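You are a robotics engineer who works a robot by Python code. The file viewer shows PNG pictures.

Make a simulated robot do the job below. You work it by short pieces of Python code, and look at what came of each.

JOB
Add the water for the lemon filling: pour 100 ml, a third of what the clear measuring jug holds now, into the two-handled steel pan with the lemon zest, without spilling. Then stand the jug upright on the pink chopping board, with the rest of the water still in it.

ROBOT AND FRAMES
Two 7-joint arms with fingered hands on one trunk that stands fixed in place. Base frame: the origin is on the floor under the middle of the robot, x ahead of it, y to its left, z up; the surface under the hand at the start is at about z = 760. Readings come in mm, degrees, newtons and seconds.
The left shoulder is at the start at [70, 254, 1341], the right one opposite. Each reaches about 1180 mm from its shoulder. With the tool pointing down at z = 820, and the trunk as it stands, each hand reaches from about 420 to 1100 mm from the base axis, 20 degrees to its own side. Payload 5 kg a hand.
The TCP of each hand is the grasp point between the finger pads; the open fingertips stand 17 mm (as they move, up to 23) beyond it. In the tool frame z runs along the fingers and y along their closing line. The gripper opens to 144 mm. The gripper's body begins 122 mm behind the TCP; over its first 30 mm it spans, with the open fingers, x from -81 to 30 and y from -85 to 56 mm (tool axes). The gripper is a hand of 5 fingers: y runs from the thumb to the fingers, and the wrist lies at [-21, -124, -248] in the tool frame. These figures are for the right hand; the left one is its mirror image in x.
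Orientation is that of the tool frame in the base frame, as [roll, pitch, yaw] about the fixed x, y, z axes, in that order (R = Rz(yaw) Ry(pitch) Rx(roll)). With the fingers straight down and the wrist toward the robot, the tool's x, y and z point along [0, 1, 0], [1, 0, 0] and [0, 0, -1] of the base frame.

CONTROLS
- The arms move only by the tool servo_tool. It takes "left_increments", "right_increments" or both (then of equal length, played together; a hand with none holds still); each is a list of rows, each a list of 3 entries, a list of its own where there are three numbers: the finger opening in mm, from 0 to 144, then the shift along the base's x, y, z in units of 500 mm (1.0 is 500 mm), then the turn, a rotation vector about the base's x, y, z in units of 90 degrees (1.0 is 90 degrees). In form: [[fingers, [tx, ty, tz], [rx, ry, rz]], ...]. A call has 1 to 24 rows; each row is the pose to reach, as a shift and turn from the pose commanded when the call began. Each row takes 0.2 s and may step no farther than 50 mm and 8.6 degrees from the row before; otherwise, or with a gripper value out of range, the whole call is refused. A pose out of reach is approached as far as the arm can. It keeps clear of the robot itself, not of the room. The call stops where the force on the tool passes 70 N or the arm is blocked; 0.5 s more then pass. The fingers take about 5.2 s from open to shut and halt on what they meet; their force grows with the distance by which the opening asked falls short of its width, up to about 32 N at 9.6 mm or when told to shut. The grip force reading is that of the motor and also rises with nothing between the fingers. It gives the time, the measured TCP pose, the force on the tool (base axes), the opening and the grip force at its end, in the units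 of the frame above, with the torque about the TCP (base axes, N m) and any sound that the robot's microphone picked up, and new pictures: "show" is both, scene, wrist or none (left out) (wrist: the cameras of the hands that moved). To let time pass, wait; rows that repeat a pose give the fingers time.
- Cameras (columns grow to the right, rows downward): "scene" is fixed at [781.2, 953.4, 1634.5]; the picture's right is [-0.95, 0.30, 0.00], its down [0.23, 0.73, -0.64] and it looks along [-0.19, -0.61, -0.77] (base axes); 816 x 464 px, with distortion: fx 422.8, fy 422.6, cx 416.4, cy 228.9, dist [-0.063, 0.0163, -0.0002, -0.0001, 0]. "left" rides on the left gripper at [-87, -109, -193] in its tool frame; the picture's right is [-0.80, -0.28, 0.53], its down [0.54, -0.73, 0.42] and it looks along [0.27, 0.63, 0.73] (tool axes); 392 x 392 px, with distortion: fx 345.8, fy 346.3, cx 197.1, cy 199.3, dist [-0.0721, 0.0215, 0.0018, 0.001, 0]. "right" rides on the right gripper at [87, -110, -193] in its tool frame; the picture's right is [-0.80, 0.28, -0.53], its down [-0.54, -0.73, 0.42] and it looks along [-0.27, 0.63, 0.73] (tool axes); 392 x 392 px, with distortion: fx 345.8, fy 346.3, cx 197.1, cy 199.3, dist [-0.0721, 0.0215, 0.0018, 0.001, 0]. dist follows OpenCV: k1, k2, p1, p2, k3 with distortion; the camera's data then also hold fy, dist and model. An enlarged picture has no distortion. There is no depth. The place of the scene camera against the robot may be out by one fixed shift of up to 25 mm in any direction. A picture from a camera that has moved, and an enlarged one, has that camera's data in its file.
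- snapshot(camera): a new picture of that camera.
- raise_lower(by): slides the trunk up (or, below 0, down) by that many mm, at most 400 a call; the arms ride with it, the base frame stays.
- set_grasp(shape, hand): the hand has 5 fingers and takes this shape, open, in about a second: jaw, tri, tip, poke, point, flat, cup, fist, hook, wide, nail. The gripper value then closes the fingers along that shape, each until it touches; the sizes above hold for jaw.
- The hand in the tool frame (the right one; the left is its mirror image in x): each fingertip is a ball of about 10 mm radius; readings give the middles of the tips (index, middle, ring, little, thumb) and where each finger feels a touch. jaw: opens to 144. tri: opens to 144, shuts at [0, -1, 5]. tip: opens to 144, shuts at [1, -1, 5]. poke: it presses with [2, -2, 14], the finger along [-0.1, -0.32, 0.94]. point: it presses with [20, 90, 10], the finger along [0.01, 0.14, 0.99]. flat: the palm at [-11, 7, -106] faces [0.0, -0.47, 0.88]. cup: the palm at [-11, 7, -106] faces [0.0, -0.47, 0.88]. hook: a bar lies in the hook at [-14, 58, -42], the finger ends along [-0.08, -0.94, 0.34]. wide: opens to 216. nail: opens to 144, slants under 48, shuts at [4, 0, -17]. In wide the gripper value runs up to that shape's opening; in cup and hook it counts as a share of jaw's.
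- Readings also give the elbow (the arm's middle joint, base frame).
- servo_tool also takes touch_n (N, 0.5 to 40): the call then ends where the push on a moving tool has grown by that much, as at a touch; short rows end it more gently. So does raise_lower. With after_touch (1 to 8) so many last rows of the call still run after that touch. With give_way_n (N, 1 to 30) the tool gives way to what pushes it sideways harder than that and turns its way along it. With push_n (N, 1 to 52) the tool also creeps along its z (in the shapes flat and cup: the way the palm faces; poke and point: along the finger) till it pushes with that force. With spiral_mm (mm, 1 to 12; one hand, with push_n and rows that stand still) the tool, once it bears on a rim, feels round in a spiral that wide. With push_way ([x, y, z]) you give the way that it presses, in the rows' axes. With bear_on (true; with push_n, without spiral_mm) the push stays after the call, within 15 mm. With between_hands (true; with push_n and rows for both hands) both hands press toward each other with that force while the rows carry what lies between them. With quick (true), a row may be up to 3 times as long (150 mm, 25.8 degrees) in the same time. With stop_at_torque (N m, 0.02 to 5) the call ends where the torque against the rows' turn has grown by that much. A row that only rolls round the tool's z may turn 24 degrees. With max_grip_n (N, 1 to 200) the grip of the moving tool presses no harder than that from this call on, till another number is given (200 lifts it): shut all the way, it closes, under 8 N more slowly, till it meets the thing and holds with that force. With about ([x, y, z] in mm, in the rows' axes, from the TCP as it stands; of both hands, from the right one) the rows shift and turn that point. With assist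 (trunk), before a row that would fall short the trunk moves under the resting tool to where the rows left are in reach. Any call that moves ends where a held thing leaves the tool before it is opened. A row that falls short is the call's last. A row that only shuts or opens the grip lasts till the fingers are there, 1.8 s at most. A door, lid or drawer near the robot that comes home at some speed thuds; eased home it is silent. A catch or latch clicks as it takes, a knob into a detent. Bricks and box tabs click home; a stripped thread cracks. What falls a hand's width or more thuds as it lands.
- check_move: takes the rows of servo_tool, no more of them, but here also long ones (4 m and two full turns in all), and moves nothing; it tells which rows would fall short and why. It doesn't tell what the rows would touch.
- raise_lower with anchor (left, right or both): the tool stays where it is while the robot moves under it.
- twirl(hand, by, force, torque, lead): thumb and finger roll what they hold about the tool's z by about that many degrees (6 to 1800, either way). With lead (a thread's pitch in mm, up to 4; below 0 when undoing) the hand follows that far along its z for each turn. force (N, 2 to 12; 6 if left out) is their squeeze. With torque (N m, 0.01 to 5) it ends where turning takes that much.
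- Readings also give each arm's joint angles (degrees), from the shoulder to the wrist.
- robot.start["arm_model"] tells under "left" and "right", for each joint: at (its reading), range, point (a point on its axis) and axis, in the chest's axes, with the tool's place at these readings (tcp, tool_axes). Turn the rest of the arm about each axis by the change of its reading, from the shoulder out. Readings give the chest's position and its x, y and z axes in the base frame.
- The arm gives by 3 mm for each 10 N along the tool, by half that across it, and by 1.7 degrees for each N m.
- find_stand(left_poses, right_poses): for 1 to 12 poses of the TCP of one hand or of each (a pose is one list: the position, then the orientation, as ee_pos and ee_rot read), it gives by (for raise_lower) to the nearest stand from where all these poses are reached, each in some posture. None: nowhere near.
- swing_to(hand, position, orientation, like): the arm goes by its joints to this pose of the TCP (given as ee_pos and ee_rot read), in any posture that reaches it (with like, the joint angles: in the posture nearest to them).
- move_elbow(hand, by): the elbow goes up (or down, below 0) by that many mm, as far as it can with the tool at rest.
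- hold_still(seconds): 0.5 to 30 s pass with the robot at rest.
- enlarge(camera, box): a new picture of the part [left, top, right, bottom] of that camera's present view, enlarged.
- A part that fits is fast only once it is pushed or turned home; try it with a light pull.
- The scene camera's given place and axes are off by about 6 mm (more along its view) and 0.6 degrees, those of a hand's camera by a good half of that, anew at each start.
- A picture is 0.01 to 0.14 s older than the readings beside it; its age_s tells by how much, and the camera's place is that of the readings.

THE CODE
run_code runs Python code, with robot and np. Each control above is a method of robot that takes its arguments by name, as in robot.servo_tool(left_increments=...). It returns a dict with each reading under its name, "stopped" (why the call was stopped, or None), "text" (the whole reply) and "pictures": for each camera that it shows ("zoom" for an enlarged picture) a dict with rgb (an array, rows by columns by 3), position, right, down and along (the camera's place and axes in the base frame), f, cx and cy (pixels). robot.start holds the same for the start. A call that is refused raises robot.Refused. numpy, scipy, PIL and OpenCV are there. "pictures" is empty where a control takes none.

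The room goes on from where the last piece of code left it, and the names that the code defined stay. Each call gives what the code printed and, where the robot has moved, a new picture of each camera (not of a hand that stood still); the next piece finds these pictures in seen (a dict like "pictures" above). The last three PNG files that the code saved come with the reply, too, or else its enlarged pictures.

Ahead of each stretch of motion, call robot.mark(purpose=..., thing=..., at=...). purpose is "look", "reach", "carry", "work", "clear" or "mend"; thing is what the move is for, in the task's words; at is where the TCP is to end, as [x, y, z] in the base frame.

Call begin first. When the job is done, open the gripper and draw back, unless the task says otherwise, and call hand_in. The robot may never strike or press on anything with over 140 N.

Request:
begin()

```text
The code runs in /workdir/runs/start0.
time: 0.0
left_ee_pos: [440.9, 569.9, 1133.1]
left_ee_rot: [-179.8, 0.0, 89.9]
left_force: [-0.4, -0.1, -0.2]
left_torque: [0.0, 0.03, -0.04]
left_finger_gap: 143.6
left_grasp_force: 0.0
left_shape: jaw
left_fingertips: [[-8.8, 80.8, 5.6], [15.7, 82.1, 6.5], [39.2, 83.2, -0.7], [60.6, 79.6, -26.1], [-0.5, -82.8, 2.9]]
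left_joint angles: [-20.5, 52.8, 55.2, 134.4, 70.9, -97.6, 11.7]
left_elbow: [-2.8, 642.8, 1089.5]
right_ee_pos: [829.9, 75.4, 1133.8]
right_ee_rot: [-179.9, 0.2, 89.9]
right_force: [-0.2, -0.2, -0.1]
right_torque: [0.0, -0.01, 0.0]
right_finger_gap: 143.6
right_grasp_force: 0.1
right_shape: jaw
right_fingertips: [[9.8, 80.5, 4.9], [-16.1, 82.3, 6.1], [-39.4, 82.4, 0.0], [-60.7, 79.3, -25.9], [0.4, -82.9, 3.6]]
right_joint angles: [58.7, -1.8, -38.2, 87.1, 12.3, -105.0, 40.0]
right_elbow: [483.5, -217.7, 1120.2]
trunk travel left (down, up): [-438.0, 502.0]
chest position: [6.5, 4.1, 1340.5]
chest axes: [[1.0, -0.0004, -0.0044], [0.0004, 1.0, -0.0029], [0.0044, 0.0029, 1.0]]
at 0 s; pictures: scene, right, left
```

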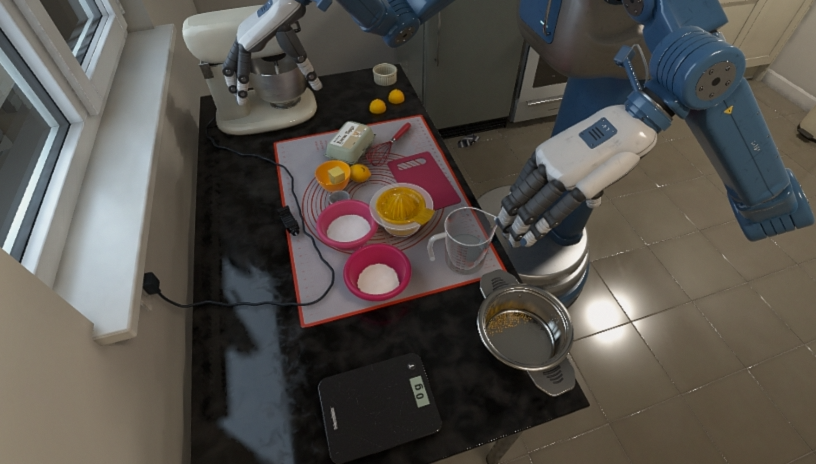

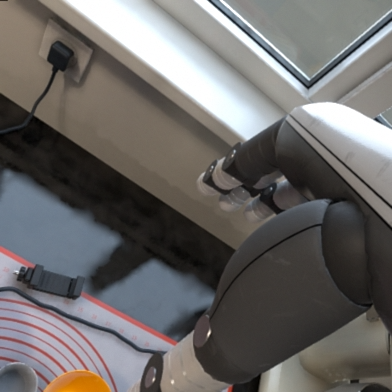

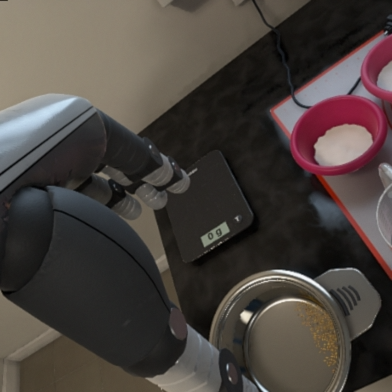

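```python
print(robot.start.keys())
for k,v in robot.start['pictures'].items():
    print(k,{a:(b if a!='rgb' else b.shape) for a,b in v.items()})
print(robot.start['arm_model'])
z1=robot.enlarge(camera='scene',box=[410,185,530,295])
z2=robot.enlarge(camera='scene',box=[460,260,600,410])
z3=robot.enlarge(camera='scene',box=[300,100,520,300])
for z in (z1,z2,z3):
    print(z['text'])
    print({a:(b if a!='rgb' else b.shape) for a,b in z['pictures']['zoom'].items()})
```

```text
dict_keys(['stopped', 'text', 'time', 'left_ee_pos', 'left_ee_rot', 'left_force', 'left_torque', 'left_finger_gap', 'left_grasp_force', 'left_shape', 'left_fingertips', 'left_joint angles', 'left_elbow', 'right_ee_pos', 'right_ee_rot', 'right_force', 'right_torque', 'right_finger_gap', 'right_grasp_force', 'right_shape', 'right_fingertips', 'right_joint angles', 'right_elbow', 'trunk travel left (down, up)', 'chest position', 'chest axes', 'pictures', 'arm_model'])
scene {'position': array([ 781.2,  953.4, 1634.5]), 'right': array([-0.953,  0.303,  0.   ]), 'down': array([ 0.2328,  0.7321, -0.6402]), 'along': array([-0.194 , -0.6101, -0.7682]), 'f': 422.8, 'cx': 416.4, 'cy': 228.9, 'fy': 422.6, 'dist': array([-0.063 ,  0.0163, -0.0002, -0.0001,  0.    ]), 'model': 'radial', 'age_s': 0.036, 'rgb': (464, 816, 3)}
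right {'position': array([ 720.7,  163.1, 1326.1]), 'right': array([ 0.2843, -0.7951,  0.5358]), 'down': array([-0.7266, -0.5432, -0.4205]), 'along': array([ 0.6255, -0.2698, -0.7321]), 'f': 345.8, 'cx': 197.1, 'cy': 199.3, 'fy': 346.3, 'dist': array([-0.0721,  0.0215,  0.0018,  0.001 ,  0.    ]), 'model': 'radial', 'age_s': 0.03, 'rgb': (392, 392, 3)}
left {'position': array([ 331. ,  482.2, 1326. ]), 'right': array([-0.2851, -0.7972, -0.5321]), 'down': array([-0.7264,  0.5419, -0.4227]), 'along': array([ 0.6254,  0.2661, -0.7336]), 'f': 345.8, 'cx': 197.1, 'cy': 199.3, 'fy': 346.3, 'dist': array([-0.0721,  0.0215,  0.0018,  0.001 ,  0.    ]), 'model': 'radial', 'age_s': 0.026, 'rgb': (392, 392, 3)}
{'left': {'at': [-20.49, 52.77, 55.24, 134.45, 70.91, -97.63, 11.71], 'range': [[-66.0, 170.0], [-23.0, 147.0], [-147.0, 147.0], [2.0, 144.0], [-164.0, 164.0], [-115.0, 115.0], [-172.0, 172.0]], 'point': [[64.1, 167.8, 1.2], [64.1, 249.8, 1.5], [34.7, 361.8, -77.9], [-7.1, 640.6, -248.4], [101.7, 644.6, -156.3], [304.4, 584.4, 47.6], [337.9, 584.6, 3.9]], 'axis': [[0.0, -1.0, -0.0029], [0.9383, 0.001, -0.3459], [0.2093, -0.7979, 0.5654], [0.6139, -0.3429, -0.7111], [-0.6899, 0.2047, -0.6943], [-0.1618, -0.9785, -0.1278], [-0.6078, -0.0032, 0.7941]], 'slides': [False, False, False, False, False, False, False], 'tcp': [430.6, 564.2, -199.8], 'tool_axes': [[0.0006, 1.0, 0.0045], [1.0, -0.0007, 0.0075], [0.0075, 0.0045, -1.0]]}, 'right': {'at': [58.75, -1.83, -38.22, 87.13, 12.25, -105.03, 39.99], 'range': [[-66.0, 170.0], [-23.0, 147.0], [-147.0, 147.0], [2.0, 144.0], [-164.0, 164.0], [-115.0, 115.0], [-172.0, 172.0]], 'point': [[64.1, -175.6, 0.2], [64.1, -257.6, 0.0], [184.4, -253.0, -72.3], [478.7, -220.3, -216.8], [567.5, -134.9, -145.0], [693.9, 46.4, 48.5], [727.3, 46.6,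 4.8]], 'axis': [[0.0, -1.0, -0.0029], [-0.515, 0.0025, -0.8572], [0.8567, 0.0334, -0.5147], [0.3401, -0.7867, 0.5152], [0.4301, 0.6173, 0.6587], [0.5099, -0.7683, 0.387], [0.608, 0.0035, -0.7939]], 'slides': [False, False, False, False, False, False, False], 'tcp': [820.1, 68.9, -198.6], 'tool_axes': [[0.0004, 1.0, 0.0048], [1.0, -0.0004, 0.0078], [0.0078, 0.0048, -1.0]]}}
4.15 times; it has an f, cx and cy of its own
{'position': array([ 781.2,  953.4, 1634.5]), 'right': array([-0.953,  0.303,  0.   ]), 'down': array([ 0.2328,  0.7321, -0.6402]), 'along': array([-0.194 , -0.6101, -0.7682]), 'f': 1753.5, 'cx': 184.0, 'cy': 183.1, 'age_s': 0.036, 'rgb': (459, 816, 3)}
2.98 times; it has an f, cx and cy of its own
{'position': array([ 781.2,  953.4, 1634.5]), 'right': array([-0.953,  0.303,  0.   ]), 'down': array([ 0.2328,  0.7321, -0.6402]), 'along': array([-0.194 , -0.6101, -0.7682]), 'f': 1258.3, 'cx': 63.5, 'cy': -92.9, 'age_s': 0.036, 'rgb': (459, 816, 3)}
2.27 times; it has an f, cx and cy of its own
{'position': array([ 781.2,  953.4, 1634.5]), 'right': array([-0.953,  0.303,  0.   ]), 'down': array([ 0.2328,  0.7321, -0.6402]), 'along': array([-0.194 , -0.6101, -0.7682]), 'f': 961.4, 'cx': 422.7, 'cy': 296.2, 'age_s': 0.036, 'rgb': (459, 816, 3)}
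at 0 s; pictures: 002_zoom.png, 003_zoom.png, 004_zoom.png
```

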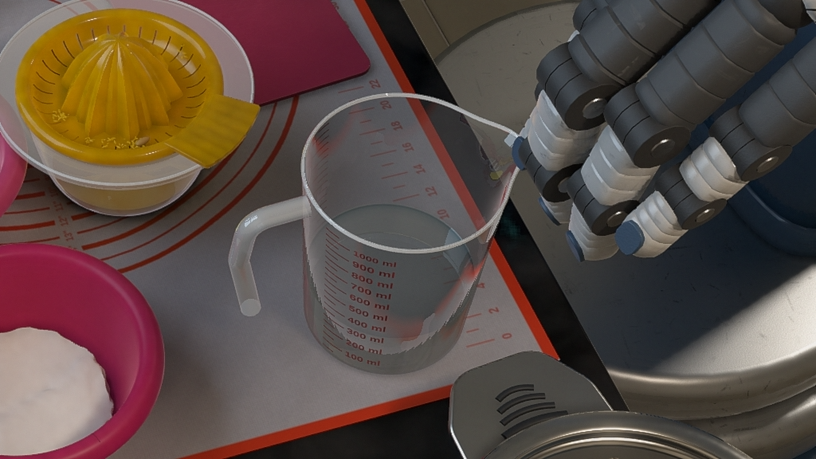

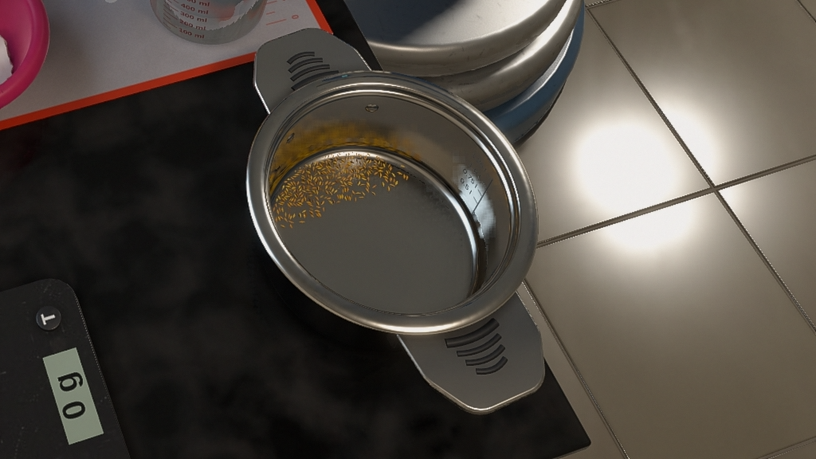

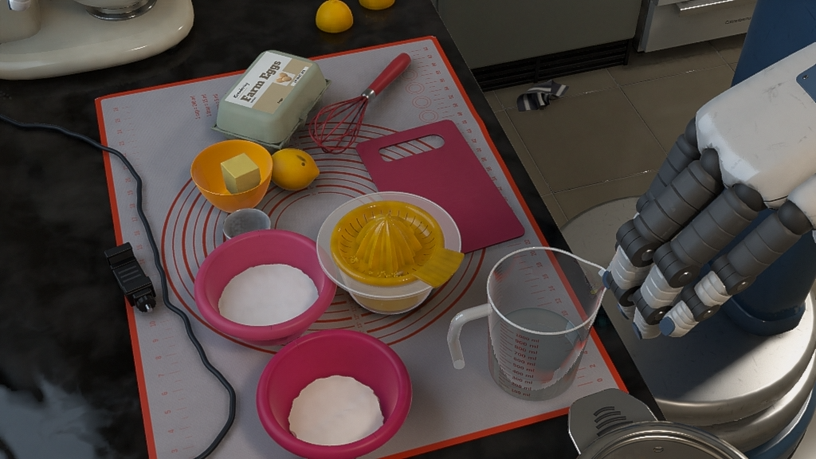

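```python
import cv2
from PIL import Image, ImageDraw
from scipy.spatial.transform import Rotation as Rot
np.set_printoptions(precision=1,suppress=True,linewidth=160)
def ray(p,u,v):
    fx=p['f'];fy=p.get('fy',fx)
    if 'dist' in p:
        K=np.array([[fx,0,p['cx']],[0,fy,p['cy']],[0,0,1]])
        x,y=cv2.undistortPoints(np.array([[[u,v]]],float),K,np.array(p['dist']))[0,0]
    else: x,y=(u-p['cx'])/fx,(v-p['cy'])/fy
    d=p['right']*x+p['down']*y+p['along']
    return np.array(p['position'],float),d/np.linalg.norm(d)
def onz(p,u,v,z):
    o,d=ray(p,u,v);return o+d*(z-o[2])/d[2]
def proj(p,P):
    P=np.atleast_2d(P)-p['position']
    c=np.stack([P@p['right'],P@p['down'],P@p['along']],1)
    x=c[:,0]/c[:,2];y=c[:,1]/c[:,2]
    if 'dist' in p:
        k1,k2,p1,p2,k3=p['dist'];r=x*x+y*y;s=1+k1*r+k2*r*r+k3*r**3
        x,y=x*s+2*p1*x*y+p2*(r+2*x*x),y*s+p1*(r+2*y*y)+2*p2*x*y
    return np.stack([x*p['f']+p['cx'],y*p.get('fy',p['f'])+p['cy']],1)
def tri(obs):
    A=np.zeros((3,3));b=np.zeros(3)
    for p,u,v in obs:
        o,d=ray(p,u,v);M=np.eye(3)-np.outer(d,d);A+=M;b+=M@o
    X=np.linalg.solve(A,b)
    return X,[np.linalg.norm(np.cross(X-ray(p,u,v)[0],ray(p,u,v)[1])) for p,u,v in obs]
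Z1,Z2,Z3=[z['pictures']['zoom'] for z in (z1,z2,z3)]
S0=robot.start['pictures']['scene'];L0=robot.start['pictures']['left'];R0=robot.start['pictures']['right']
print('board',[onz(Z3,u,v,765) for u,v in [(357,143),(452,119),(526,235),(462,254)]])
print('mat',[onz(S0,u,v,760) for u,v in [(275,143),(423,115),(302,327),(505,269)]])
print('counter',[onz(S0,u,v,760) for u,v in [(590,406),(400,64),(200,96),(192,463)]])
print('jug base',[onz(Z1,u,v,761) for u,v in [(305,315),(385,374),(462,330)]])
zl=robot.enlarge(camera='left',box=[196,196,392,392])
zl2=robot.enlarge(camera='left',box=[260,80,392,290])
zj=robot.enlarge(camera='scene',box=[425,200,505,278])
ZL,ZL2,ZJ=[z['pictures']['zoom'] for z in (zl,zl2,zj)]
```

```text
board [array([564.6, -22.2, 765. ]), array([425.5, -30.6, 765. ]), array([409.2, 207.4, 765. ]), array([495.5, 213.4, 765. ])]
mat [array([ 891., -231.,  760.]), array([ 381.4, -227.8,  760. ]), array([895.9, 456.7, 760. ]), array([388.6, 450.7, 760. ])]
counter [array([366.7, 811. , 760. ]), array([ 360.3, -589.1,  760. ]), array([1138. , -606.8,  760. ]), array([1137.6,  678.5,  760. ])]
jug base [array([522. , 381.9, 761. ]), array([491.5, 436.7, 761. ]), array([435.1, 421.2, 761. ])]
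at 0 s; pictures: 005_zoom.png, 006_zoom.png, 007_zoom.png
```

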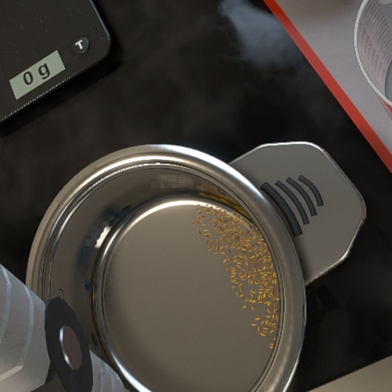

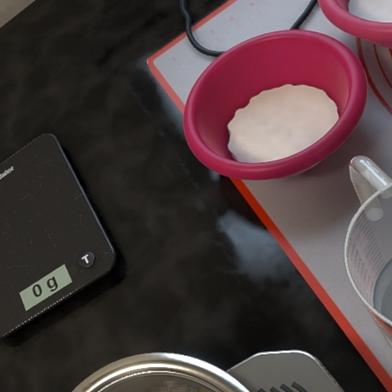

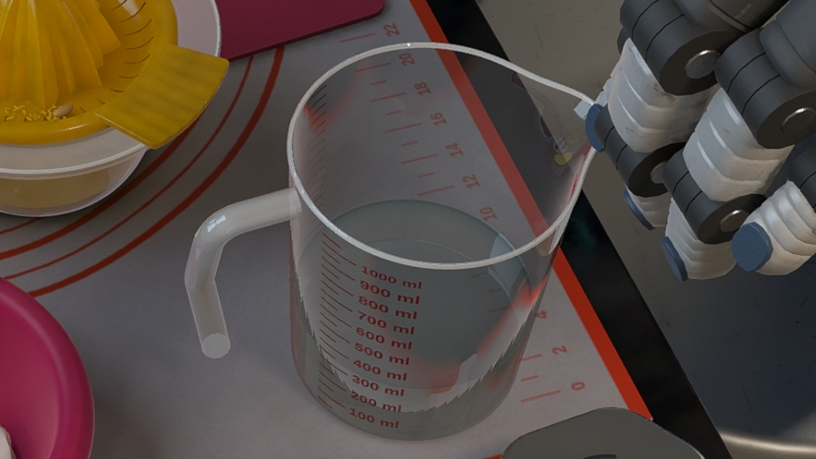

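```python
from scipy.optimize import least_squares
print('matcorner',tri([(ZL2,147,62),(S0,301.5,327.5)]))
print('T',tri([(ZL2,87,259),(Z2,48,318)]))
print('T',tri([(ZL,80,45),(Z2,48,318)]))
print('handle bend',tri([(ZL2,358,166),(ZJ,208,228)]))
def fitc(obs,x0):
    def f(x):
        return [np.hypot(*(onz(p,u,v,x[2])[:2]-x[:2]))-x[3] for p,u,v in obs]
    r=least_squares(f,x0);return r.x,np.round(r.fun,1)
rimS=[(ZJ,291,150),(ZJ,297,186),(ZJ,320,218),(ZJ,360,246),(ZJ,410,262),(ZJ,460,266),(ZJ,505,258),(ZJ,300,104),(ZJ,330,72),(ZJ,370,53),(ZJ,410,45),(ZJ,450,47)]
rimL=[(ZL2,346,248),(ZL2,352,220),(ZL2,370,199),(ZL2,352,280),(ZL2,370,307),(ZL2,388,322)]
print('jug rim',fitc(rimS+rimL,[480,400,900,58]))
for z in (880,900,910,920,930):
    def f(x): return [np.hypot(*(onz(p,u,v,z)[:2]-x[:2]))-x[2] for p,u,v in rimS]
    r=least_squares(f,[480,400,58]);print(z,r.x,np.std(r.fun))
base=[(ZJ,296,370),(ZJ,315,403),(ZJ,350,427),(ZJ,400,440),(ZJ,450,436),(ZJ,490,415),(ZJ,513,385)]
def f(x): return [np.hypot(*(onz(p,u,v,762)[:2]-x[:2]))-x[2] for p,u,v in base]
r=least_squares(f,[480,400,58]);print('base',r.x,r.fun)
panS=[(Z2,247,190),(Z2,262,128),(Z2,310,84),(Z2,370,71),(Z2,440,88),(Z2,500,131),(Z2,535,200),(Z2,533,260),(Z2,490,314),(Z2,420,334),(Z2,350,322),(Z2,290,283),(Z2,258,237)]
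panL=[(ZL,155,144),(ZL,100,158),(ZL,55,196),(ZL,28,260),(ZL,215,157),(ZL,265,196),(ZL,298,255),(ZL,306,320),(ZL,296,375)]
print('pan',fitc(panS+panL,[450,600,860,100]))
```

```text
matcorner (array([899.5, 453.4, 762.2]), [np.float64(5.309713740928963), np.float64(5.309713740928995)])
T (array([692.1, 621. , 781.4]), [np.float64(6.173072758266534), np.float64(6.1730727582664375)])
T (array([692. , 621.6, 782.3]), [np.float64(5.8729075167727816), np.float64(5.872907516772602)])
handle bend (array([569.4, 386.7, 879.8]), [np.float64(5.125254634796066), np.float64(5.125254634795914)])
jug rim (array([479.7, 389.1, 892.2,  54. ]), array([-4.1, -2.1, -0.9,  0.7,  2.4,  4.9,  7.1, -2.9, -1.9, -0.5,  1.6,  3.1, -0.9,  4.3,  6.8, -4.8, -6.4, -6.6]))
880 [469.1 382.9  57.9] 0.3706354432732996
900 [477.3 398.   56.3] 0.36081077943570206
910 [481.5 405.6  55.6] 0.3558984475169253
920 [485.6 413.2  54.8] 0.3509861155981318
930 [489.7 420.7  54. ] 0.3460737836793085
base [474.4 391.7  49.5] [-0.4  0.6  0.1 -0.4 -0.   0.   0.1]
pan (array([447.7, 634.9, 844.4, 101.2]), array([-6.2, -7.7, -6.5, -4.6, -3.3, -0.4,  0.6,  1.8,  1. , -0.7, -1.4, -2.5, -4.1,  6.3,  5.1,  3.4, -0.4,  6.9,  6. ,  4.3,  1.6,  0.6]))
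at 0 s; pictures: none, as the robot has not moved
```

```python
def Rm(rpy): return Rot.from_euler('xyz',rpy,degrees=True).as_matrix()
def tips(r,h): return np.array(r[h+'_ee_pos'])+np.array(r[h+'_fingertips'])@Rm(r[h+'_ee_rot']).T
def overlay(p,pts,name,rad=None,scale=1,lines=None):
    im=Image.fromarray(p['rgb']).resize((p['rgb'].shape[1]*scale,p['rgb'].shape[0]*scale),Image.LANCZOS);d=ImageDraw.Draw(im)
    if pts is not None and len(pts):
        for P,(u,v) in zip(pts,proj(p,pts)):
            r=2 if rad is None else rad*p['f']/((P-p['position'])@p['along'])*scale
            u=(u+.5)*scale;v=(v+.5)*scale
            d.ellipse([u-r,v-r,u+r,v+r],outline=(0,255,0))
    for L in (lines or []):
        d.line([tuple((q+.5)*scale) for q in proj(p,L)],fill=(0,255,255))
    im.save(name)
HL=robot.enlarge(camera='scene',box=[485,180,605,255])['pictures']['zoom']
HR=robot.enlarge(camera='scene',box=[215,45,335,115])['pictures']['zoom']
overlay(HL,tips(robot.start,'left'),'a.png',10)
overlay(HR,tips(robot.start,'right'),'b.png',10)
overlay(L0,tips(robot.start,'left'),'c.png',10,2)
```

```text
at 0 s; pictures: a.png, b.png, c.png
```

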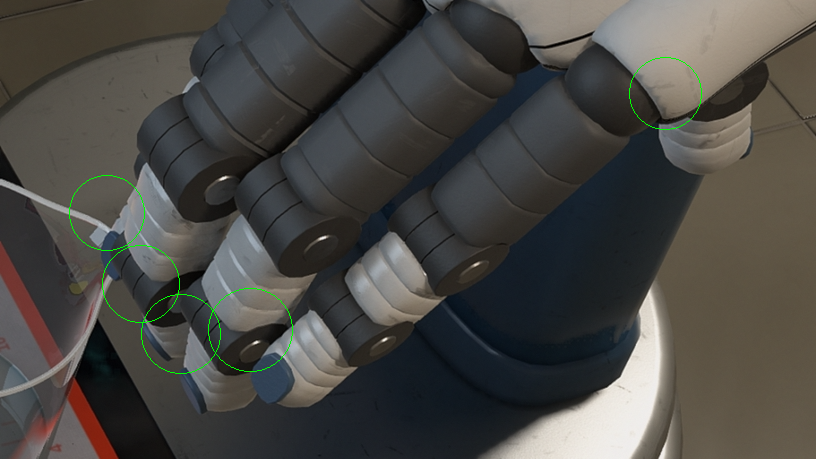

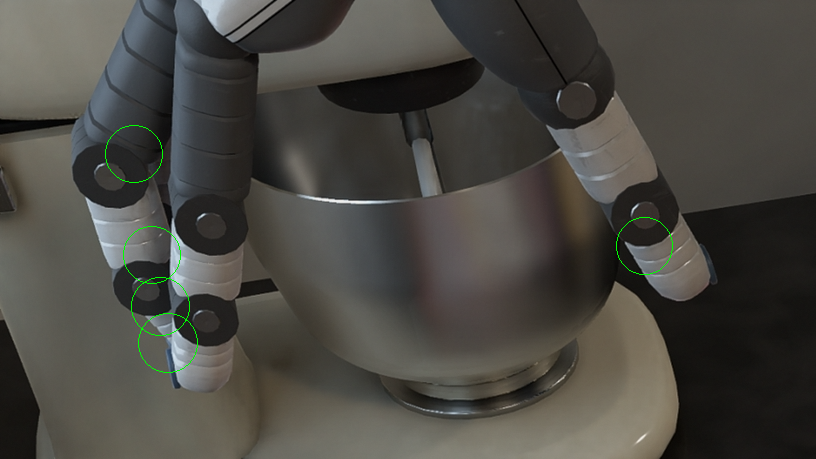

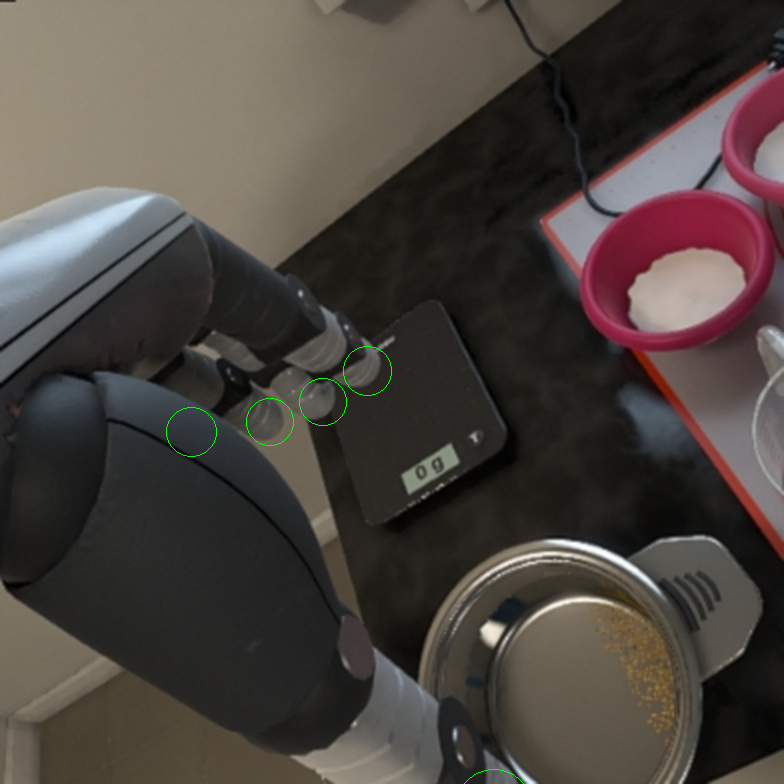

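```python
ZR=robot.enlarge(camera='right',box=[0,230,162,392])['pictures']['zoom']
ZS=robot.enlarge(camera='scene',box=[255,150,375,245])['pictures']['zoom']
ZP=robot.enlarge(camera='scene',box=[375,135,475,220])['pictures']['zoom']
```

```text
at 0 s; pictures: 010_zoom.png, 011_zoom.png, 012_zoom.png
```

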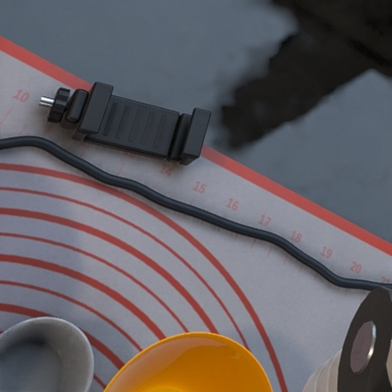

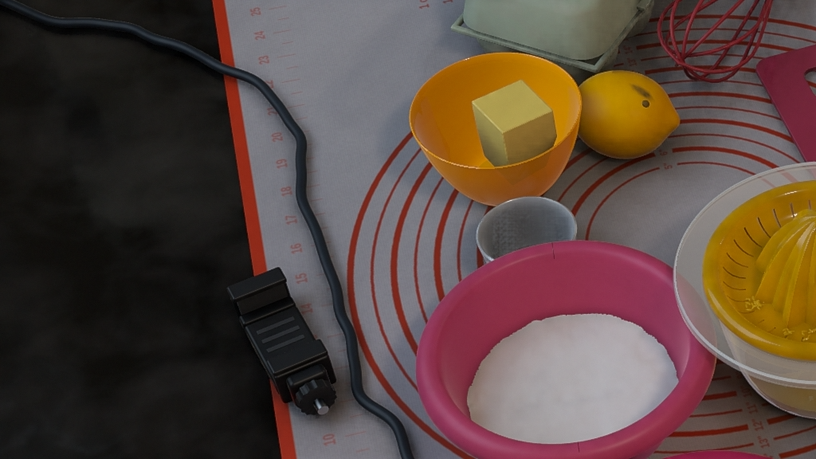

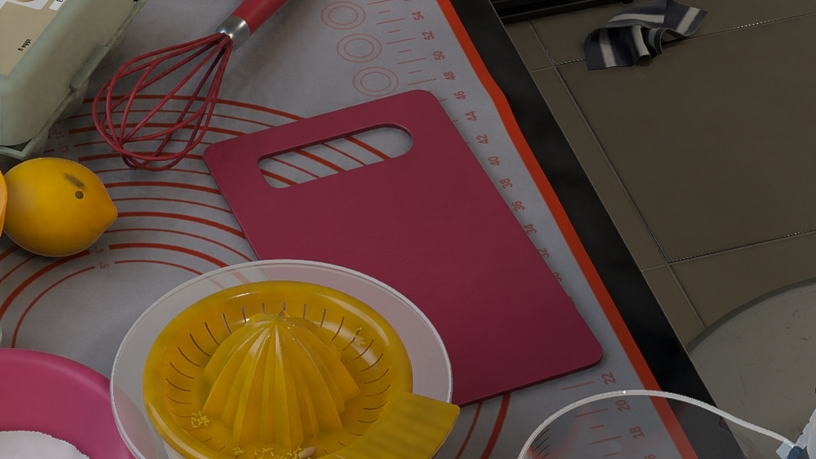

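```python
def adj(p,x):
    q=dict(p);R=Rot.from_rotvec(np.radians(x[3:6])).as_matrix()
    q['position']=p['position']+x[:3]
    for k in('right','down','along'):q[k]=R@p[k]
    return q
tl=tips(robot.start,'left');tr=tips(robot.start,'right')
known=[(HL,292,371,tl[3]),(HL,222,377,tl[2]),(HL,706,138,tl[4]),(HL,182,326,tl[1]),(HR,202,365,tr[0]),(HR,679,272,tr[4])]
pairs=[((S0,301.5,327.5),(ZL2,147,62),'l',761),((Z2,48,318),(ZL,80,45),'l',None),((ZS,322,410),(ZR,42,101),'r',None),((ZS,301,278),(ZR,200,187),'r',761),((ZS,282,164),(ZR,327,252),'r',761)]
def rd(p,u,v,X):
    o,d=ray(p,u,v);w=X-o;return w-d*(w@d)
def res(x):
    s,l,r=x[:6],x[6:12],x[12:18];o=[]
    o+=list(s[:3]/15)+list(s[3:]/.5)+list(l[:3]/2.5)+list(l[3:]/.3)+list(r[:3]/2.5)+list(r[3:]/.3)
    for p,u,v,X in known:o+=list(rd(adj(p,s),u,v,X)/1.5)
    for a,b,h,z in pairs:
        ob=[(adj(a[0],s),*a[1:]),(adj(b[0],l if h=='l' else r),*b[1:])]
        X,e=tri(ob);o+=list(rd(*ob[0],X)/.6)
        if z:o.append((X[2]-x[26])/1.5)
    o.append((x[26]-761)/4)
    for obsS,obsL,c in((rimS,rimL,x[18:22]),(panS,panL,x[22:26])):
        for p,u,v in obsS:o.append((np.hypot(*(onz(adj(p,s),u,v,c[2])[:2]-c[:2]))-c[3])/1.2)
        for p,u,v in obsL:o.append((np.hypot(*(onz(adj(p,l),u,v,c[2])[:2]-c[:2]))-c[3])/1.2)
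    for p,u,v in base:o.append((np.hypot(*(onz(adj(p,s),u,v,x[26]+1)[:2]-x[18:20]))-x[27])/1.)
    return np.array(o)
x0=np.r_[np.zeros(18),480,390,895,56,450,630,850,100,761,50]
sol=least_squares(res,x0);X=sol.x
print(X[:6],X[6:12],X[12:18]);print('jug',X[18:22],'pan',X[22:26],X[26:]);print(sol.fun)
SA=X[:6];LA=X[6:12]
sc=lambda p:adj(p,SA)
zt=X[26]
print('board',[onz(sc(ZP),u,v,zt+5) for u,v in [(200,146),(428,86),(608,360),(455,402),(268,190),(412,155)]])
print('spout',onz(sc(ZJ),603,112,X[20]),onz(sc(ZJ),583,107,X[20]))
print('handle bend',tri([(adj(ZL2,LA),358,166),(sc(ZJ),208,228)]))
print('counter',[onz(sc(S0),u,v,760) for u,v in [(590,406),(400,64),(200,96),(192,463)]])
```

```text
[  8.2 -10.1   5.6   0.    0.3   0.3] [-1.1  0.8 -1.9 -0.1 -0.2 -0.1] [ 0.3 -1.   0.2 -0.1 -0.  -0.1]
jug [481.2 380.5 898.9  57.1] pan [451.2 626.6 851.5  99.1] [765.5  48.3]
[ 0.5 -0.7  0.4  0.   0.5  0.5 -0.5  0.3 -0.8 -0.4 -0.7 -0.2  0.1 -0.4  0.1 -0.5 -0.2 -0.2 -0.1  0.6 -0.4  0.  -0.  -0.   0.2 -0.4  0.1  0.1 -0.2  0.1 -0.2
  0.  -0.1 -0.2 -0.2  0.3 -0.2  0.3 -0.2 -0.8 -0.   0.  -0.  -0.1  0.  -0.  -0.1  0.  -0.   0.2  0.1 -0.   0.   0.   1.1 -0.7  0.4  0.3  0.  -0.5 -0.2  0.2
  0.1 -0.1 -0.3 -0.1 -0.3 -0.1  1.   0.3 -0.4 -0.1  0.2 -0.6 -1.3 -0.6  0.  -0.5  0.2 -0.5 -0.1 -0.6 -1.  -0.1  0.6  0.4 -0.2  0.1  1.   0.8  0.   0.2  0.5
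  0.3  1.3  0.1  0.6 -0.3 -1.  -0.5  0.1  0.9]
board [array([576.7, -34.3, 770.5]), array([434.6, -46.3, 770.5]), array([414.3, 193.1, 770.5]), array([501.2, 197.8, 770.5]), array([549.6,  13.1, 770.5]), array([462.6,   8.9, 770.5])]
spout [409.4 381.1 898.9] [415.9 376.3 898.9]
handle bend (array([573. , 380.8, 882.5]), [np.float64(2.182403455592645), np.float64(2.1824034555926666)])
counter [array([367.8, 797.9, 760. ]), array([ 368.1, -614. ,  760. ]), array([1150.9, -621.6,  760. ]), array([1144.5,  669. ,  760. ])]
at 0 s; pictures: none, as the robot has not moved
```

```python
ZU=robot.enlarge(camera='scene',box=[355,175,455,245])['pictures']['zoom']
ZH=robot.enlarge(camera='scene',box=[440,245,540,305])['pictures']['zoom']
HR2=robot.enlarge(camera='scene',box=[200,0,350,112])['pictures']['zoom']
```

```text
at 0 s; pictures: 013_zoom.png, 014_zoom.png, 015_zoom.png
```

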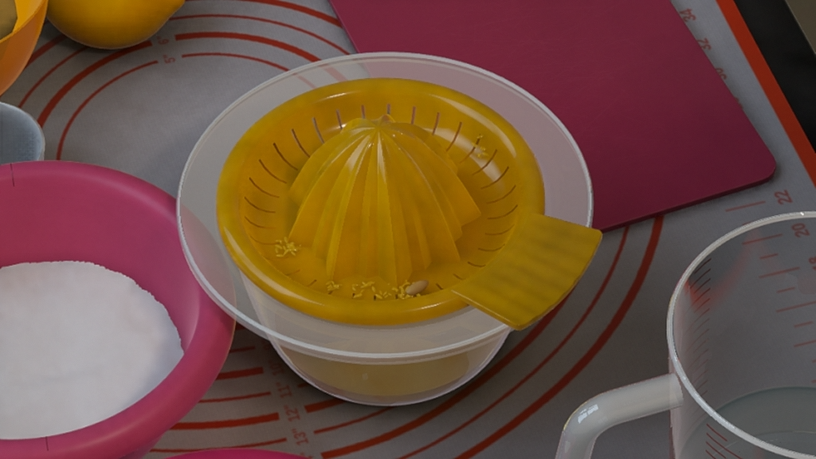

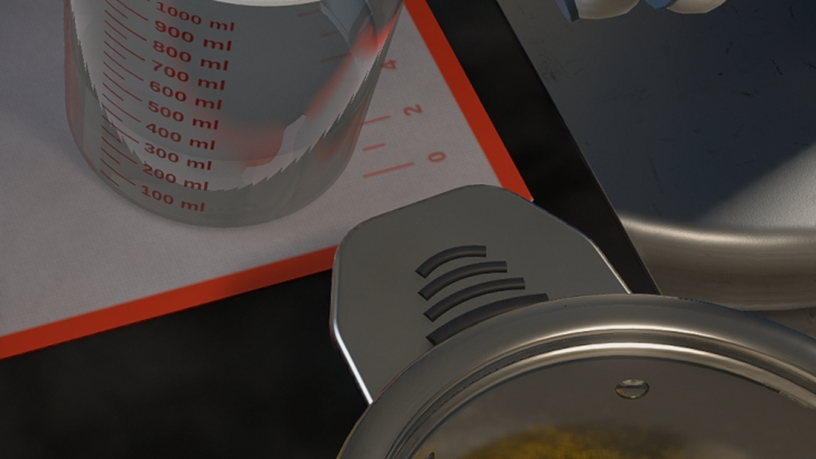

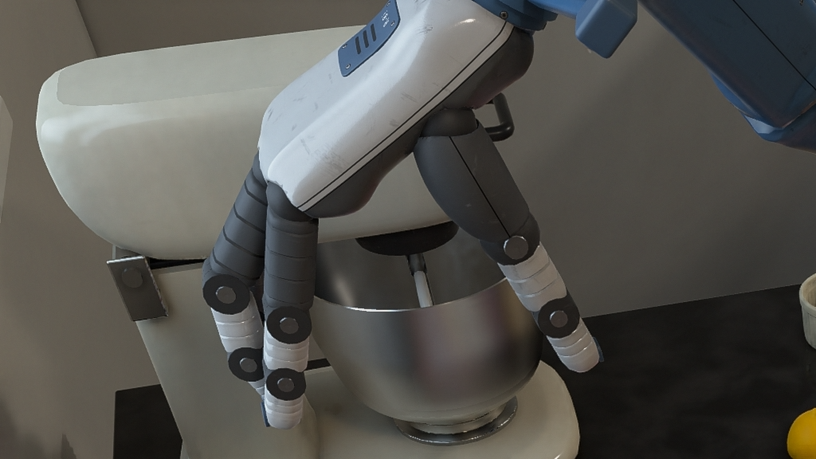

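```python
def fitz(obs,z):
    def f(x): return [np.hypot(*(onz(p,u,v,z)[:2]-x[:2]))-x[2] for p,u,v in obs]
    P=np.mean([onz(p,u,v,z) for p,u,v in obs],0)
    r=least_squares(f,[P[0],P[1],60]);return r.x,round(np.std(r.fun),2)
U=sc(ZU)
print('juicer base',fitz([(U,280,357),(U,310,385),(U,350,401),(U,390,405),(U,440,396),(U,480,372),(U,505,340)],766))
jr=[(U,177,210),(U,200,137),(U,280,74),(U,385,52),(U,490,74),(U,570,140),(U,593,205),(U,200,283),(U,270,339),(U,380,362),(U,470,347)]
for z in (820,835,850,865):print(z,fitz(jr,z),'tab',onz(U,602,232,z+8),onz(U,518,330,z+8))
print('pan handle',tri([(sc(ZH),340,240),(adj(ZL,LA),264,145)]),tri([(sc(ZH),475,185),(adj(ZL,LA),364,200)]))
print([onz(sc(ZH),u,v,845) for u,v in [(368,402),(332,325),(335,250),(357,224),(470,185),(500,188),(585,238),(630,293)]])
print([onz(adj(ZL,LA),u,v,845) for u,v in [(230,163),(264,145),(312,143),(325,150),(362,195),(365,210),(345,258),(305,284)]])
bw=[(sc(Z3),257,395),(sc(Z3),280,345),(sc(Z3),335,329),(sc(Z3),390,347),(sc(Z3),412,395),(sc(Z3),395,437),(sc(Z3),275,437)]
bwl=[(adj(ZL2,LA),184,120),(adj(ZL2,LA),215,58),(adj(ZL2,LA),295,30),(adj(ZL2,LA),366,85),(adj(ZL2,LA),330,153),(adj(ZL2,LA),250,179)]
print('bowl',fitc(bw+bwl,[700,400,830,80]))
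# hand joints (right) on planes of tool x
Rr=Rm(robot.start['right_ee_rot']);Pr=np.array(robot.start['right_ee_pos'])
def ontool(p,u,v,x,R,P):
    o,d=ray(p,u,v);o=R.T@(o-P);d=R.T@d;return o+d*(x-o[0])/d[0]
for n,u,v,x in [('th tip',578,353,0),('th ip',558,319,11),('th mcp',515,246,13),('th base',447,125,10),('ix dip',285,384,20),('ix pip',288,324,21),('ix mcp',290,205,12),('palm',350,215,10),('palm2',400,160,10)]:
    print(n,ontool(sc(HR2),u,v,x,Rr,Pr))
for n,a,b in [('th ip',(558,319),(150,376)),('th mcp',(515,246),(203,329)),('ix dip',(285,384),(208,173)),('ix pip',(288,324),(229,158))]:
    Xp,e=tri([(sc(HR2),*a),(R0,*b)]);print(n,Rr.T@(Xp-Pr),e)
# jug handle in plane y
def ony(p,u,v,y):
    o,d=ray(p,u,v);return o+d*(y-o[1])/d[1]
for y in (376,381,386):print([ony(sc(ZJ),u,v,y) for u,v in [(293,203),(235,217),(208,236),(200,275),(216,345)]])
```

```text
juicer base (array([598.1, 213.2,  51.1]), np.float64(0.12))
820 (array([595.4, 201.4,  84.8]), np.float64(0.74)) tab [519.2 250.8 828. ] [566.8 289.6 828. ]
835 (array([598.9, 215. ,  83.2]), np.float64(0.73)) tab [524.2 263.6 843. ] [570.9 301.7 843. ]
850 (array([602.5, 228.5,  81.7]), np.float64(0.71)) tab [529.2 276.4 858. ] [575.  313.8 858. ]
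865 (array([606. , 242.1,  80.1]), np.float64(0.7)) tab [534.2 289.2 873. ] [579.1 325.9 873. ]
pan handle (array([496.1, 506.3, 870.5]), [np.float64(5.972861076674191), np.float64(5.972861076674472)]) (array([441.8, 478. , 840.9]), [np.float64(0.10843810742971034), np.float64(0.10843810742964313)])
[array([503.9, 539.8, 845. ]), array([503.6, 513.1, 845. ]), array([492.7, 489.4, 845. ]), array([482.9, 482.9, 845. ]), array([444.9, 480. , 845. ]), array([436.8, 483.7, 845. ]), array([420.3, 507.4, 845. ]), array([416.1, 528.8, 845. ])]
[array([501.2, 538.9, 845. ]), array([500.9, 512.3, 845. ]), array([486.8, 484.7, 845. ]), array([478.8, 480.3, 845. ]), array([444. , 477.2, 845. ]), array([435.5, 480.9, 845. ]), array([416.3, 506.7, 845. ]), array([412.8, 535.8, 845. ])]
bowl (array([706. , 388.4, 826.7,  80.1]), array([-1.6,  3.7, -0.9, -1.9, -0.9,  3.4, -1.8, -2.2,  2.1, -0.1, -1. ,  0.9,  0.4]))
th tip [  0.  -81.6   3.6]
th ip [ 11.  -74.1 -24.9]
th mcp [ 13.  -59.8 -70.3]
th base [  10.   -40.2 -134.6]
ix dip [ 20.   73.6 -17.3]
ix pip [ 21.   61.9 -50.8]
ix mcp [  12.    43.3 -107.1]
palm [ 10.   16.9 -97.1]
palm2 [  10.   -13.9 -120.8]
th ip [ 16.3 -74.8 -27.5] [np.float64(0.9020321062662285), np.float64(0.9020321062662936)]
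th mcp [ 21.2 -60.5 -73.9] [np.float64(1.0009918061847372), np.float64(1.0009918061844585)]
ix dip [ 20.8  72.3 -15.7] [np.float64(2.2712912976856177), np.float64(2.2712912976852535)]
ix pip [ 23.3  60.5 -49.9] [np.float64(2.2528696984316308), np.float64(2.2528696984314442)]
[array([537.6, 376. , 882. ]), array([561.8, 376. , 882.1]), array([572.7, 376. , 874.2]), array([575.3, 376. , 849.9]), array([566.7, 376. , 798.5])]
[array([539.8, 381. , 888.7]), array([563.8, 381. , 888.8]), array([574.6, 381. , 880.9]), array([577.2, 381. , 856.9]), array([568.6, 381. , 806. ])]
[array([542. , 386. , 895.4]), array([565.8, 386. , 895.5]), array([576.5, 386. , 887.7]), array([579.1, 386. , 863.8]), array([570.6, 386. , 813.4])]
at 0 s; pictures: none, as the robot has not moved
```

```python
from scipy.spatial.transform import Slerp
def Rz(a):return Rot.from_euler('z',a,degrees=True).as_matrix()
def Ry(a):return Rot.from_euler('y',a,degrees=True).as_matrix()
def Rgrasp(p,yaw):
    p=np.radians(p);z=np.array([-np.cos(p),0,-np.sin(p)]);y=np.array([0,-1.,0])
    return Rz(yaw)@np.stack([np.cross(y,z),y,z],1)
def rpy(R):return Rot.from_matrix(R).as_euler('xyz',degrees=True)
def mkrows(poses,P0,R0_,g):
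    gs=g if np.ndim(g) else [g]*len(poses)
    return [[float(gg),list(map(float,(P-P0)/500)),list(map(float,Rot.from_matrix(R@R0_.T).as_rotvec(degrees=True)/90))] for (P,R),gg in zip(poses,gs)]
def steps(poses,P0,R0_):
    a=[(P0,R0_)]+list(poses)
    return np.array([[np.linalg.norm(a[i+1][0]-a[i][0]),np.degrees(Rot.from_matrix(a[i+1][1]@a[i][1].T).magnitude())] for i in range(len(poses))])
P0=np.array(robot.start['left_ee_pos']);RL0=Rm(robot.start['left_ee_rot'])
RG=Rgrasp(42,-2);PG=np.array([473,380,856.])
Ppre=PG-115*RG[:,2]
seq=[(Ppre,RG),(PG,RG),(PG+[0,0,110],RG),(np.array([535,627,950.]),Ry(-50)@RG),(np.array([535,627,945.]),Ry(-72)@RG),(np.array([500,500,990.]),RG),(np.array([480,100,990.]),RG),(np.array([480,95,860.]),RG)]
r=robot.check_move(left_increments=mkrows(seq,P0,RL0,136));print(r['text'])
```

```text
every row is in reach
left fingertips at the last pose, as now bent (base frame): [[466.0, 14.0, 865.0], [482.0, 13.0, 846.0], [502.0, 11.0, 833.0], [536.0, 13.0, 834.0], [479.0, 178.0, 859.0]]
at 0 s; pictures: scene
```

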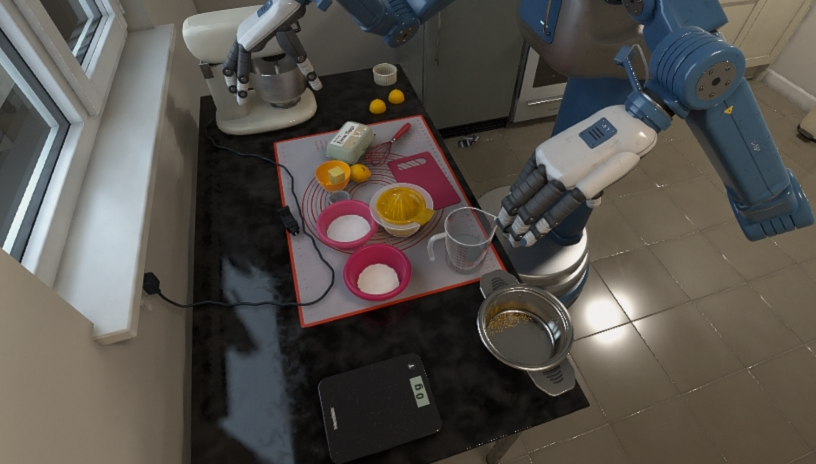

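```python
ZM=robot.enlarge(camera='scene',box=[430,200,505,275])['pictures']['zoom']
print(ZM['f'],ZM['cx'],ZM['cy'])
def crop(p,box,s,name):
    im=Image.fromarray(p['rgb']).crop(box).resize(((box[2]-box[0])*s,(box[3]-box[1])*s),Image.BICUBIC);im.save(name)
crop(ZM,(260,190,540,459),4,'a.png')
crop(ZM,(400,20,640,280),4,'b.png')
```

```text
2579.5 95.0 176.6
at 0 s; pictures: a.png, b.png
```

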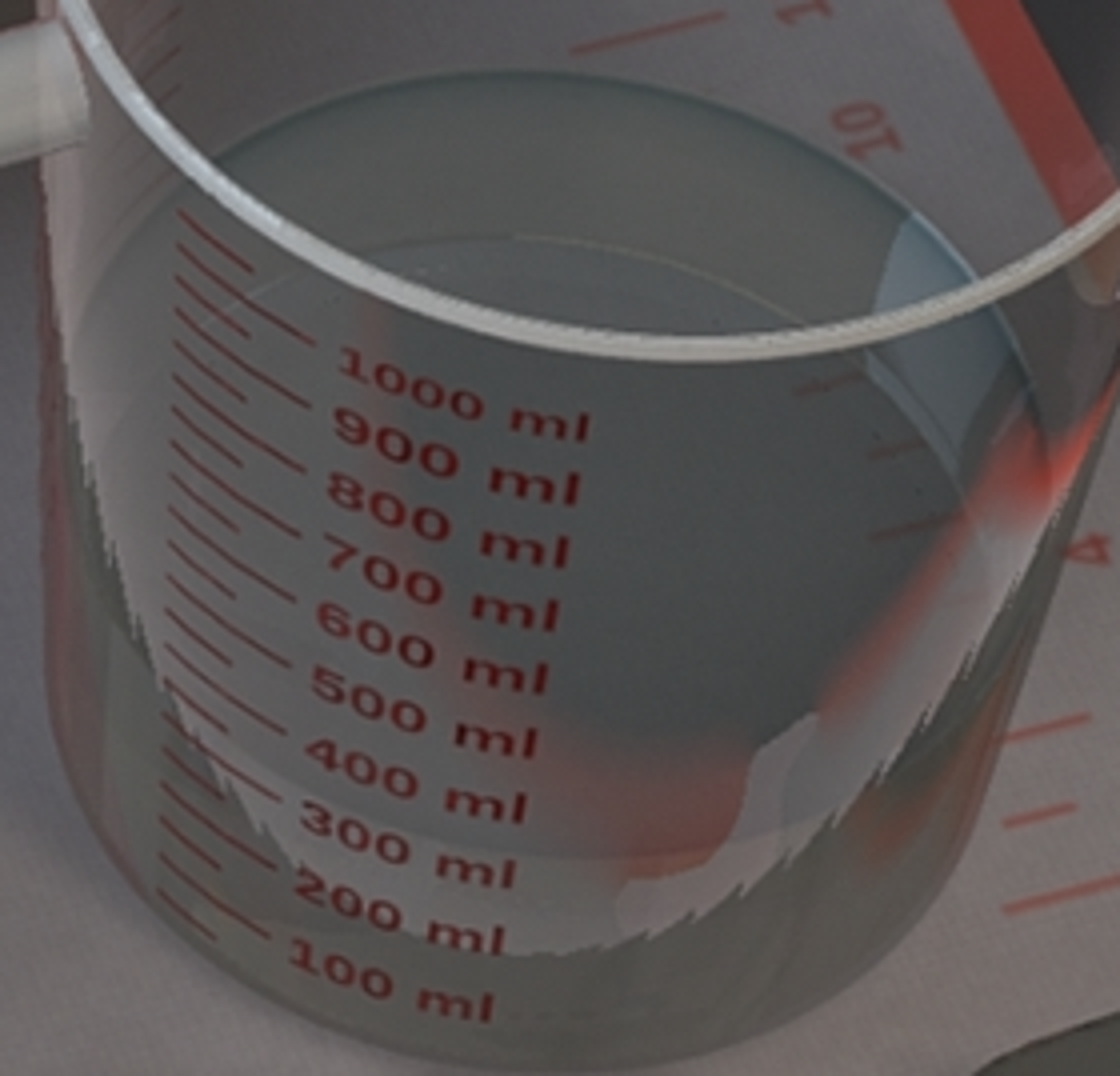

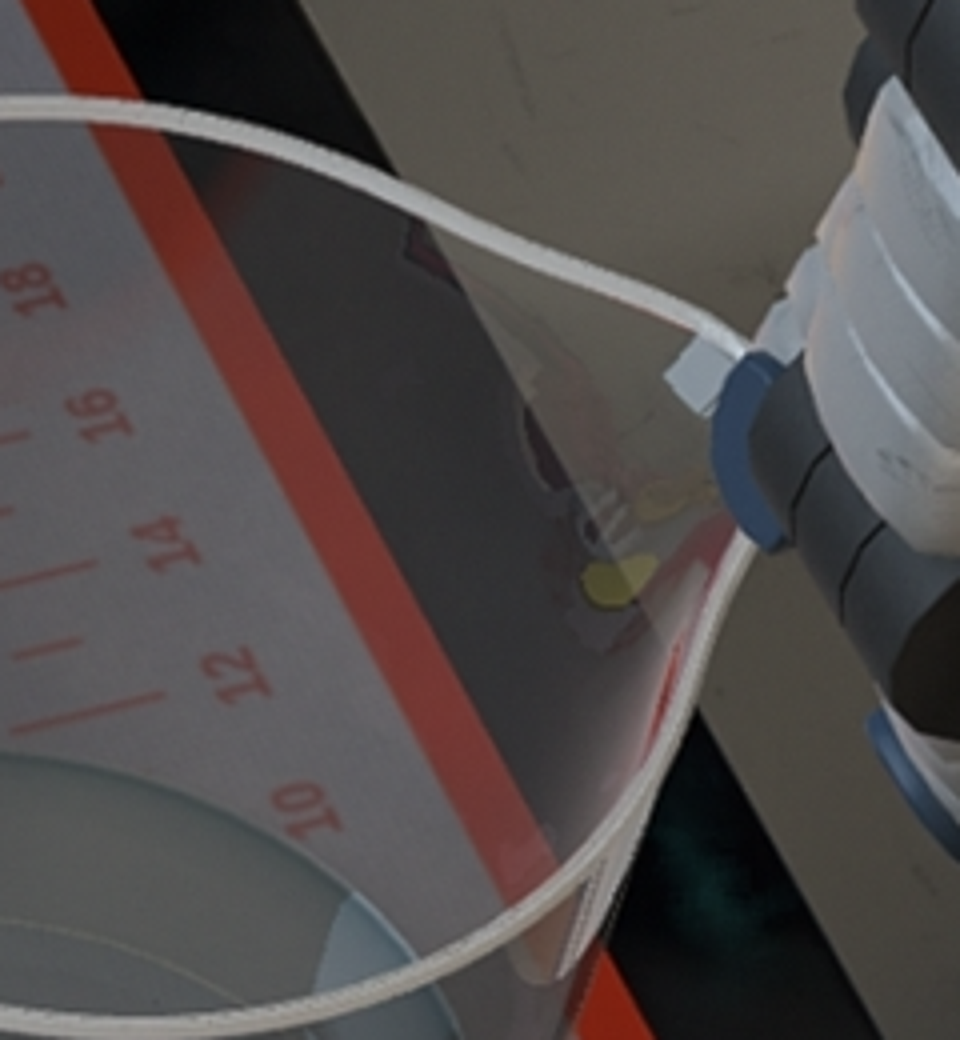

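```python
M=sc(ZM)
ca=lambda u,v:(M,260+(u+.5)/4-.5,190+(v+.5)/4-.5)
cb=lambda u,v:(M,400+(u+.5)/4-.5,20+(v+.5)/4-.5)
rimo=[(sc(p),u,v) for p,u,v in rimS]
baseo=[ca(*q) for q in [(75,810),(140,900),(250,985),(400,1050),(580,1075),(750,1040),(870,965),(950,870)]]
wat=[ca(*q) for q in [(220,160),(330,100),(500,68),(650,85),(800,140),(915,212),(1000,310),(600,858),(400,825),(260,755),(105,275)]]
inb=[ca(*q) for q in [(230,307),(350,252),(510,235),(650,252),(800,322),(900,410),(950,480)]]
for zb in (762,764,766):
    cb_,_=fitz(baseo,zb);print('base',zb,cb_,_)
    for n,o in (('rim',rimo),('water',wat),('inb',inb)):
        zs=np.arange(755,920,.5);e=[np.linalg.norm(fitz(o,z)[0][:2]-cb_[:2]) for z in zs[::8]]
        z0=zs[::8][np.argmin(e)];zs=np.arange(z0-4,z0+4,.25);e=[np.linalg.norm(fitz(o,z)[0][:2]-cb_[:2]) for z in zs]
        z=zs[np.argmin(e)];print('  ',n,z,fitz(o,z))
```

```text
base 762 [478.6 375.2  49.9] 0.29
   rim 892.0 (array([478.5, 375.3,  57.5]), np.float64(0.36))
   water 801.0 (array([477.9, 375.7,  50.2]), np.float64(0.25))
   inb 777.0 (array([478.5, 375.3,  47.1]), np.float64(0.17))
base 764 [479.3 376.5  49.7] 0.29
   rim 893.75 (array([479.2, 376.6,  57.4]), np.float64(0.36))
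   water 802.75 (array([478.6, 376.9,  50.1]), np.float64(0.25))
   inb 779.0 (array([479.2, 376.6,  47. ]), np.float64(0.17))
base 766 [480.  377.8  49.6] 0.29
   rim 895.5 (array([479.9, 378. ,  57.2]), np.float64(0.36))
   water 804.75 (array([479.3, 378.2,  50. ]), np.float64(0.25))
   inb 781.0 (array([479.9, 378. ,  46.9]), np.float64(0.17))
at 0 s; pictures: none, as the robot has not moved
```

```python
def ease(n,a=.25,b=None):
    b=a if b is None else b
    t=(np.arange(n*50)+.5)/(n*50)
    v=np.ones_like(t)
    if a>0:v*=np.where(t<a,np.sin(np.pi/2*np.clip(t/a,0,1))**2,1)
    if b>0:v*=np.where(t>1-b,np.sin(np.pi/2*np.clip((1-t)/b,0,1))**2,1)
    s=np.cumsum(v)/v.sum();return s[49::50]
def bez(C,t):
    C=[np.array(c,float) for c in C]
    while len(C)>1:C=[a*(1-t)+b*t for a,b in zip(C[:-1],C[1:])]
    return C[0]
def slerp(A,B,t):return Rot.from_rotvec(Rot.from_matrix(B@A.T).as_rotvec()*t).as_matrix()@A
CMD=[P0.copy(),RL0.copy()]
def go(poses,g,**k):
    global last
    r=robot.servo_tool(left_increments=mkrows(poses,CMD[0],CMD[1],g),**k)
    if r['stopped']:
        print('STOPPED',r['stopped']);CMD[:]=[np.array(r['left_ee_pos']),Rm(r['left_ee_rot'])]
    else: CMD[:]=[poses[-1][0].copy(),poses[-1][1].copy()]
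    last=r;return r
PG=np.array([472,378,856.]);Ppre=PG-115*RG[:,2]
ss=ease(18)
poses=[(bez([P0,P0+[80,-90,-20],Ppre-70*RG[:,2]+[0,0,20],Ppre],s),slerp(RL0,RG,s)) for s in ss]
print(steps(poses,P0,RL0).max(0))
print(robot.check_move(left_increments=mkrows(poses,P0,RL0,138))['text'])
robot.mark(purpose='reach',thing='clear measuring jug',at=list(PG))
r=go(poses,138);print(r['text'])
```

```text
[29.1  7.5]
every row is in reach
left fingertips at the last pose, as now bent (base frame): [[543.0, 294.0, 938.0], [559.0, 293.0, 919.0], [579.0, 291.0, 906.0], [613.0, 293.0, 907.0], [556.0, 458.0, 932.0]]
time: 5.0
left_ee_pos: [555.5, 376.1, 934.2]
left_ee_rot: [180.0, 48.1, -1.9]
left_force: [1.5, 0.0, 0.9]
left_torque: [0.0, -0.02, 0.02]
left_finger_gap: 135.1
left_grasp_force: 0.1
left_shape: jaw
left_fingertips: [[-8.7, 79.3, 4.7], [15.8, 78.8, 6.1], [38.9, 78.4, -0.2], [61.5, 78.6, -25.2], [0.5, -80.2, 3.3]]
left_joint angles: [48.6, 48.7, -53.3, 73.5, 116.6, -111.7, -49.1]
left_elbow: [332.5, 587.8, 1141.1]
right_ee_pos: [829.6, 75.7, 1134.2]
right_ee_rot: [-179.9, 0.2, 89.9]
right_force: [-0.1, -1.1, -0.2]
right_torque: [0.01, 0.0, -0.02]
right_finger_gap: 143.6
right_grasp_force: 0.0
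right_shape: jaw
right_fingertips: [[9.8, 80.5, 4.9], [-16.1, 82.3, 6.1], [-39.4, 82.4, 0.0], [-60.7, 79.3, -25.9], [0.4, -82.9, 3.6]]
right_joint angles: [58.8, -1.9, -38.3, 87.4, 12.2, -105.4, 40.1]
right_elbow: [483.5, -217.7, 1120.2]
left joints allow a turn about the tool's z of: [30.0, -210.0]
trunk travel left (down, up): [-438.0, 502.0]
chest position: [8.3, 3.4, 1339.9]
chest axes: [[1.0, 0.0, -0.0061], [0.0, 1.0, -0.0024], [0.0061, 0.0024, 1.0]]
at 5 s; pictures: scene, left
```

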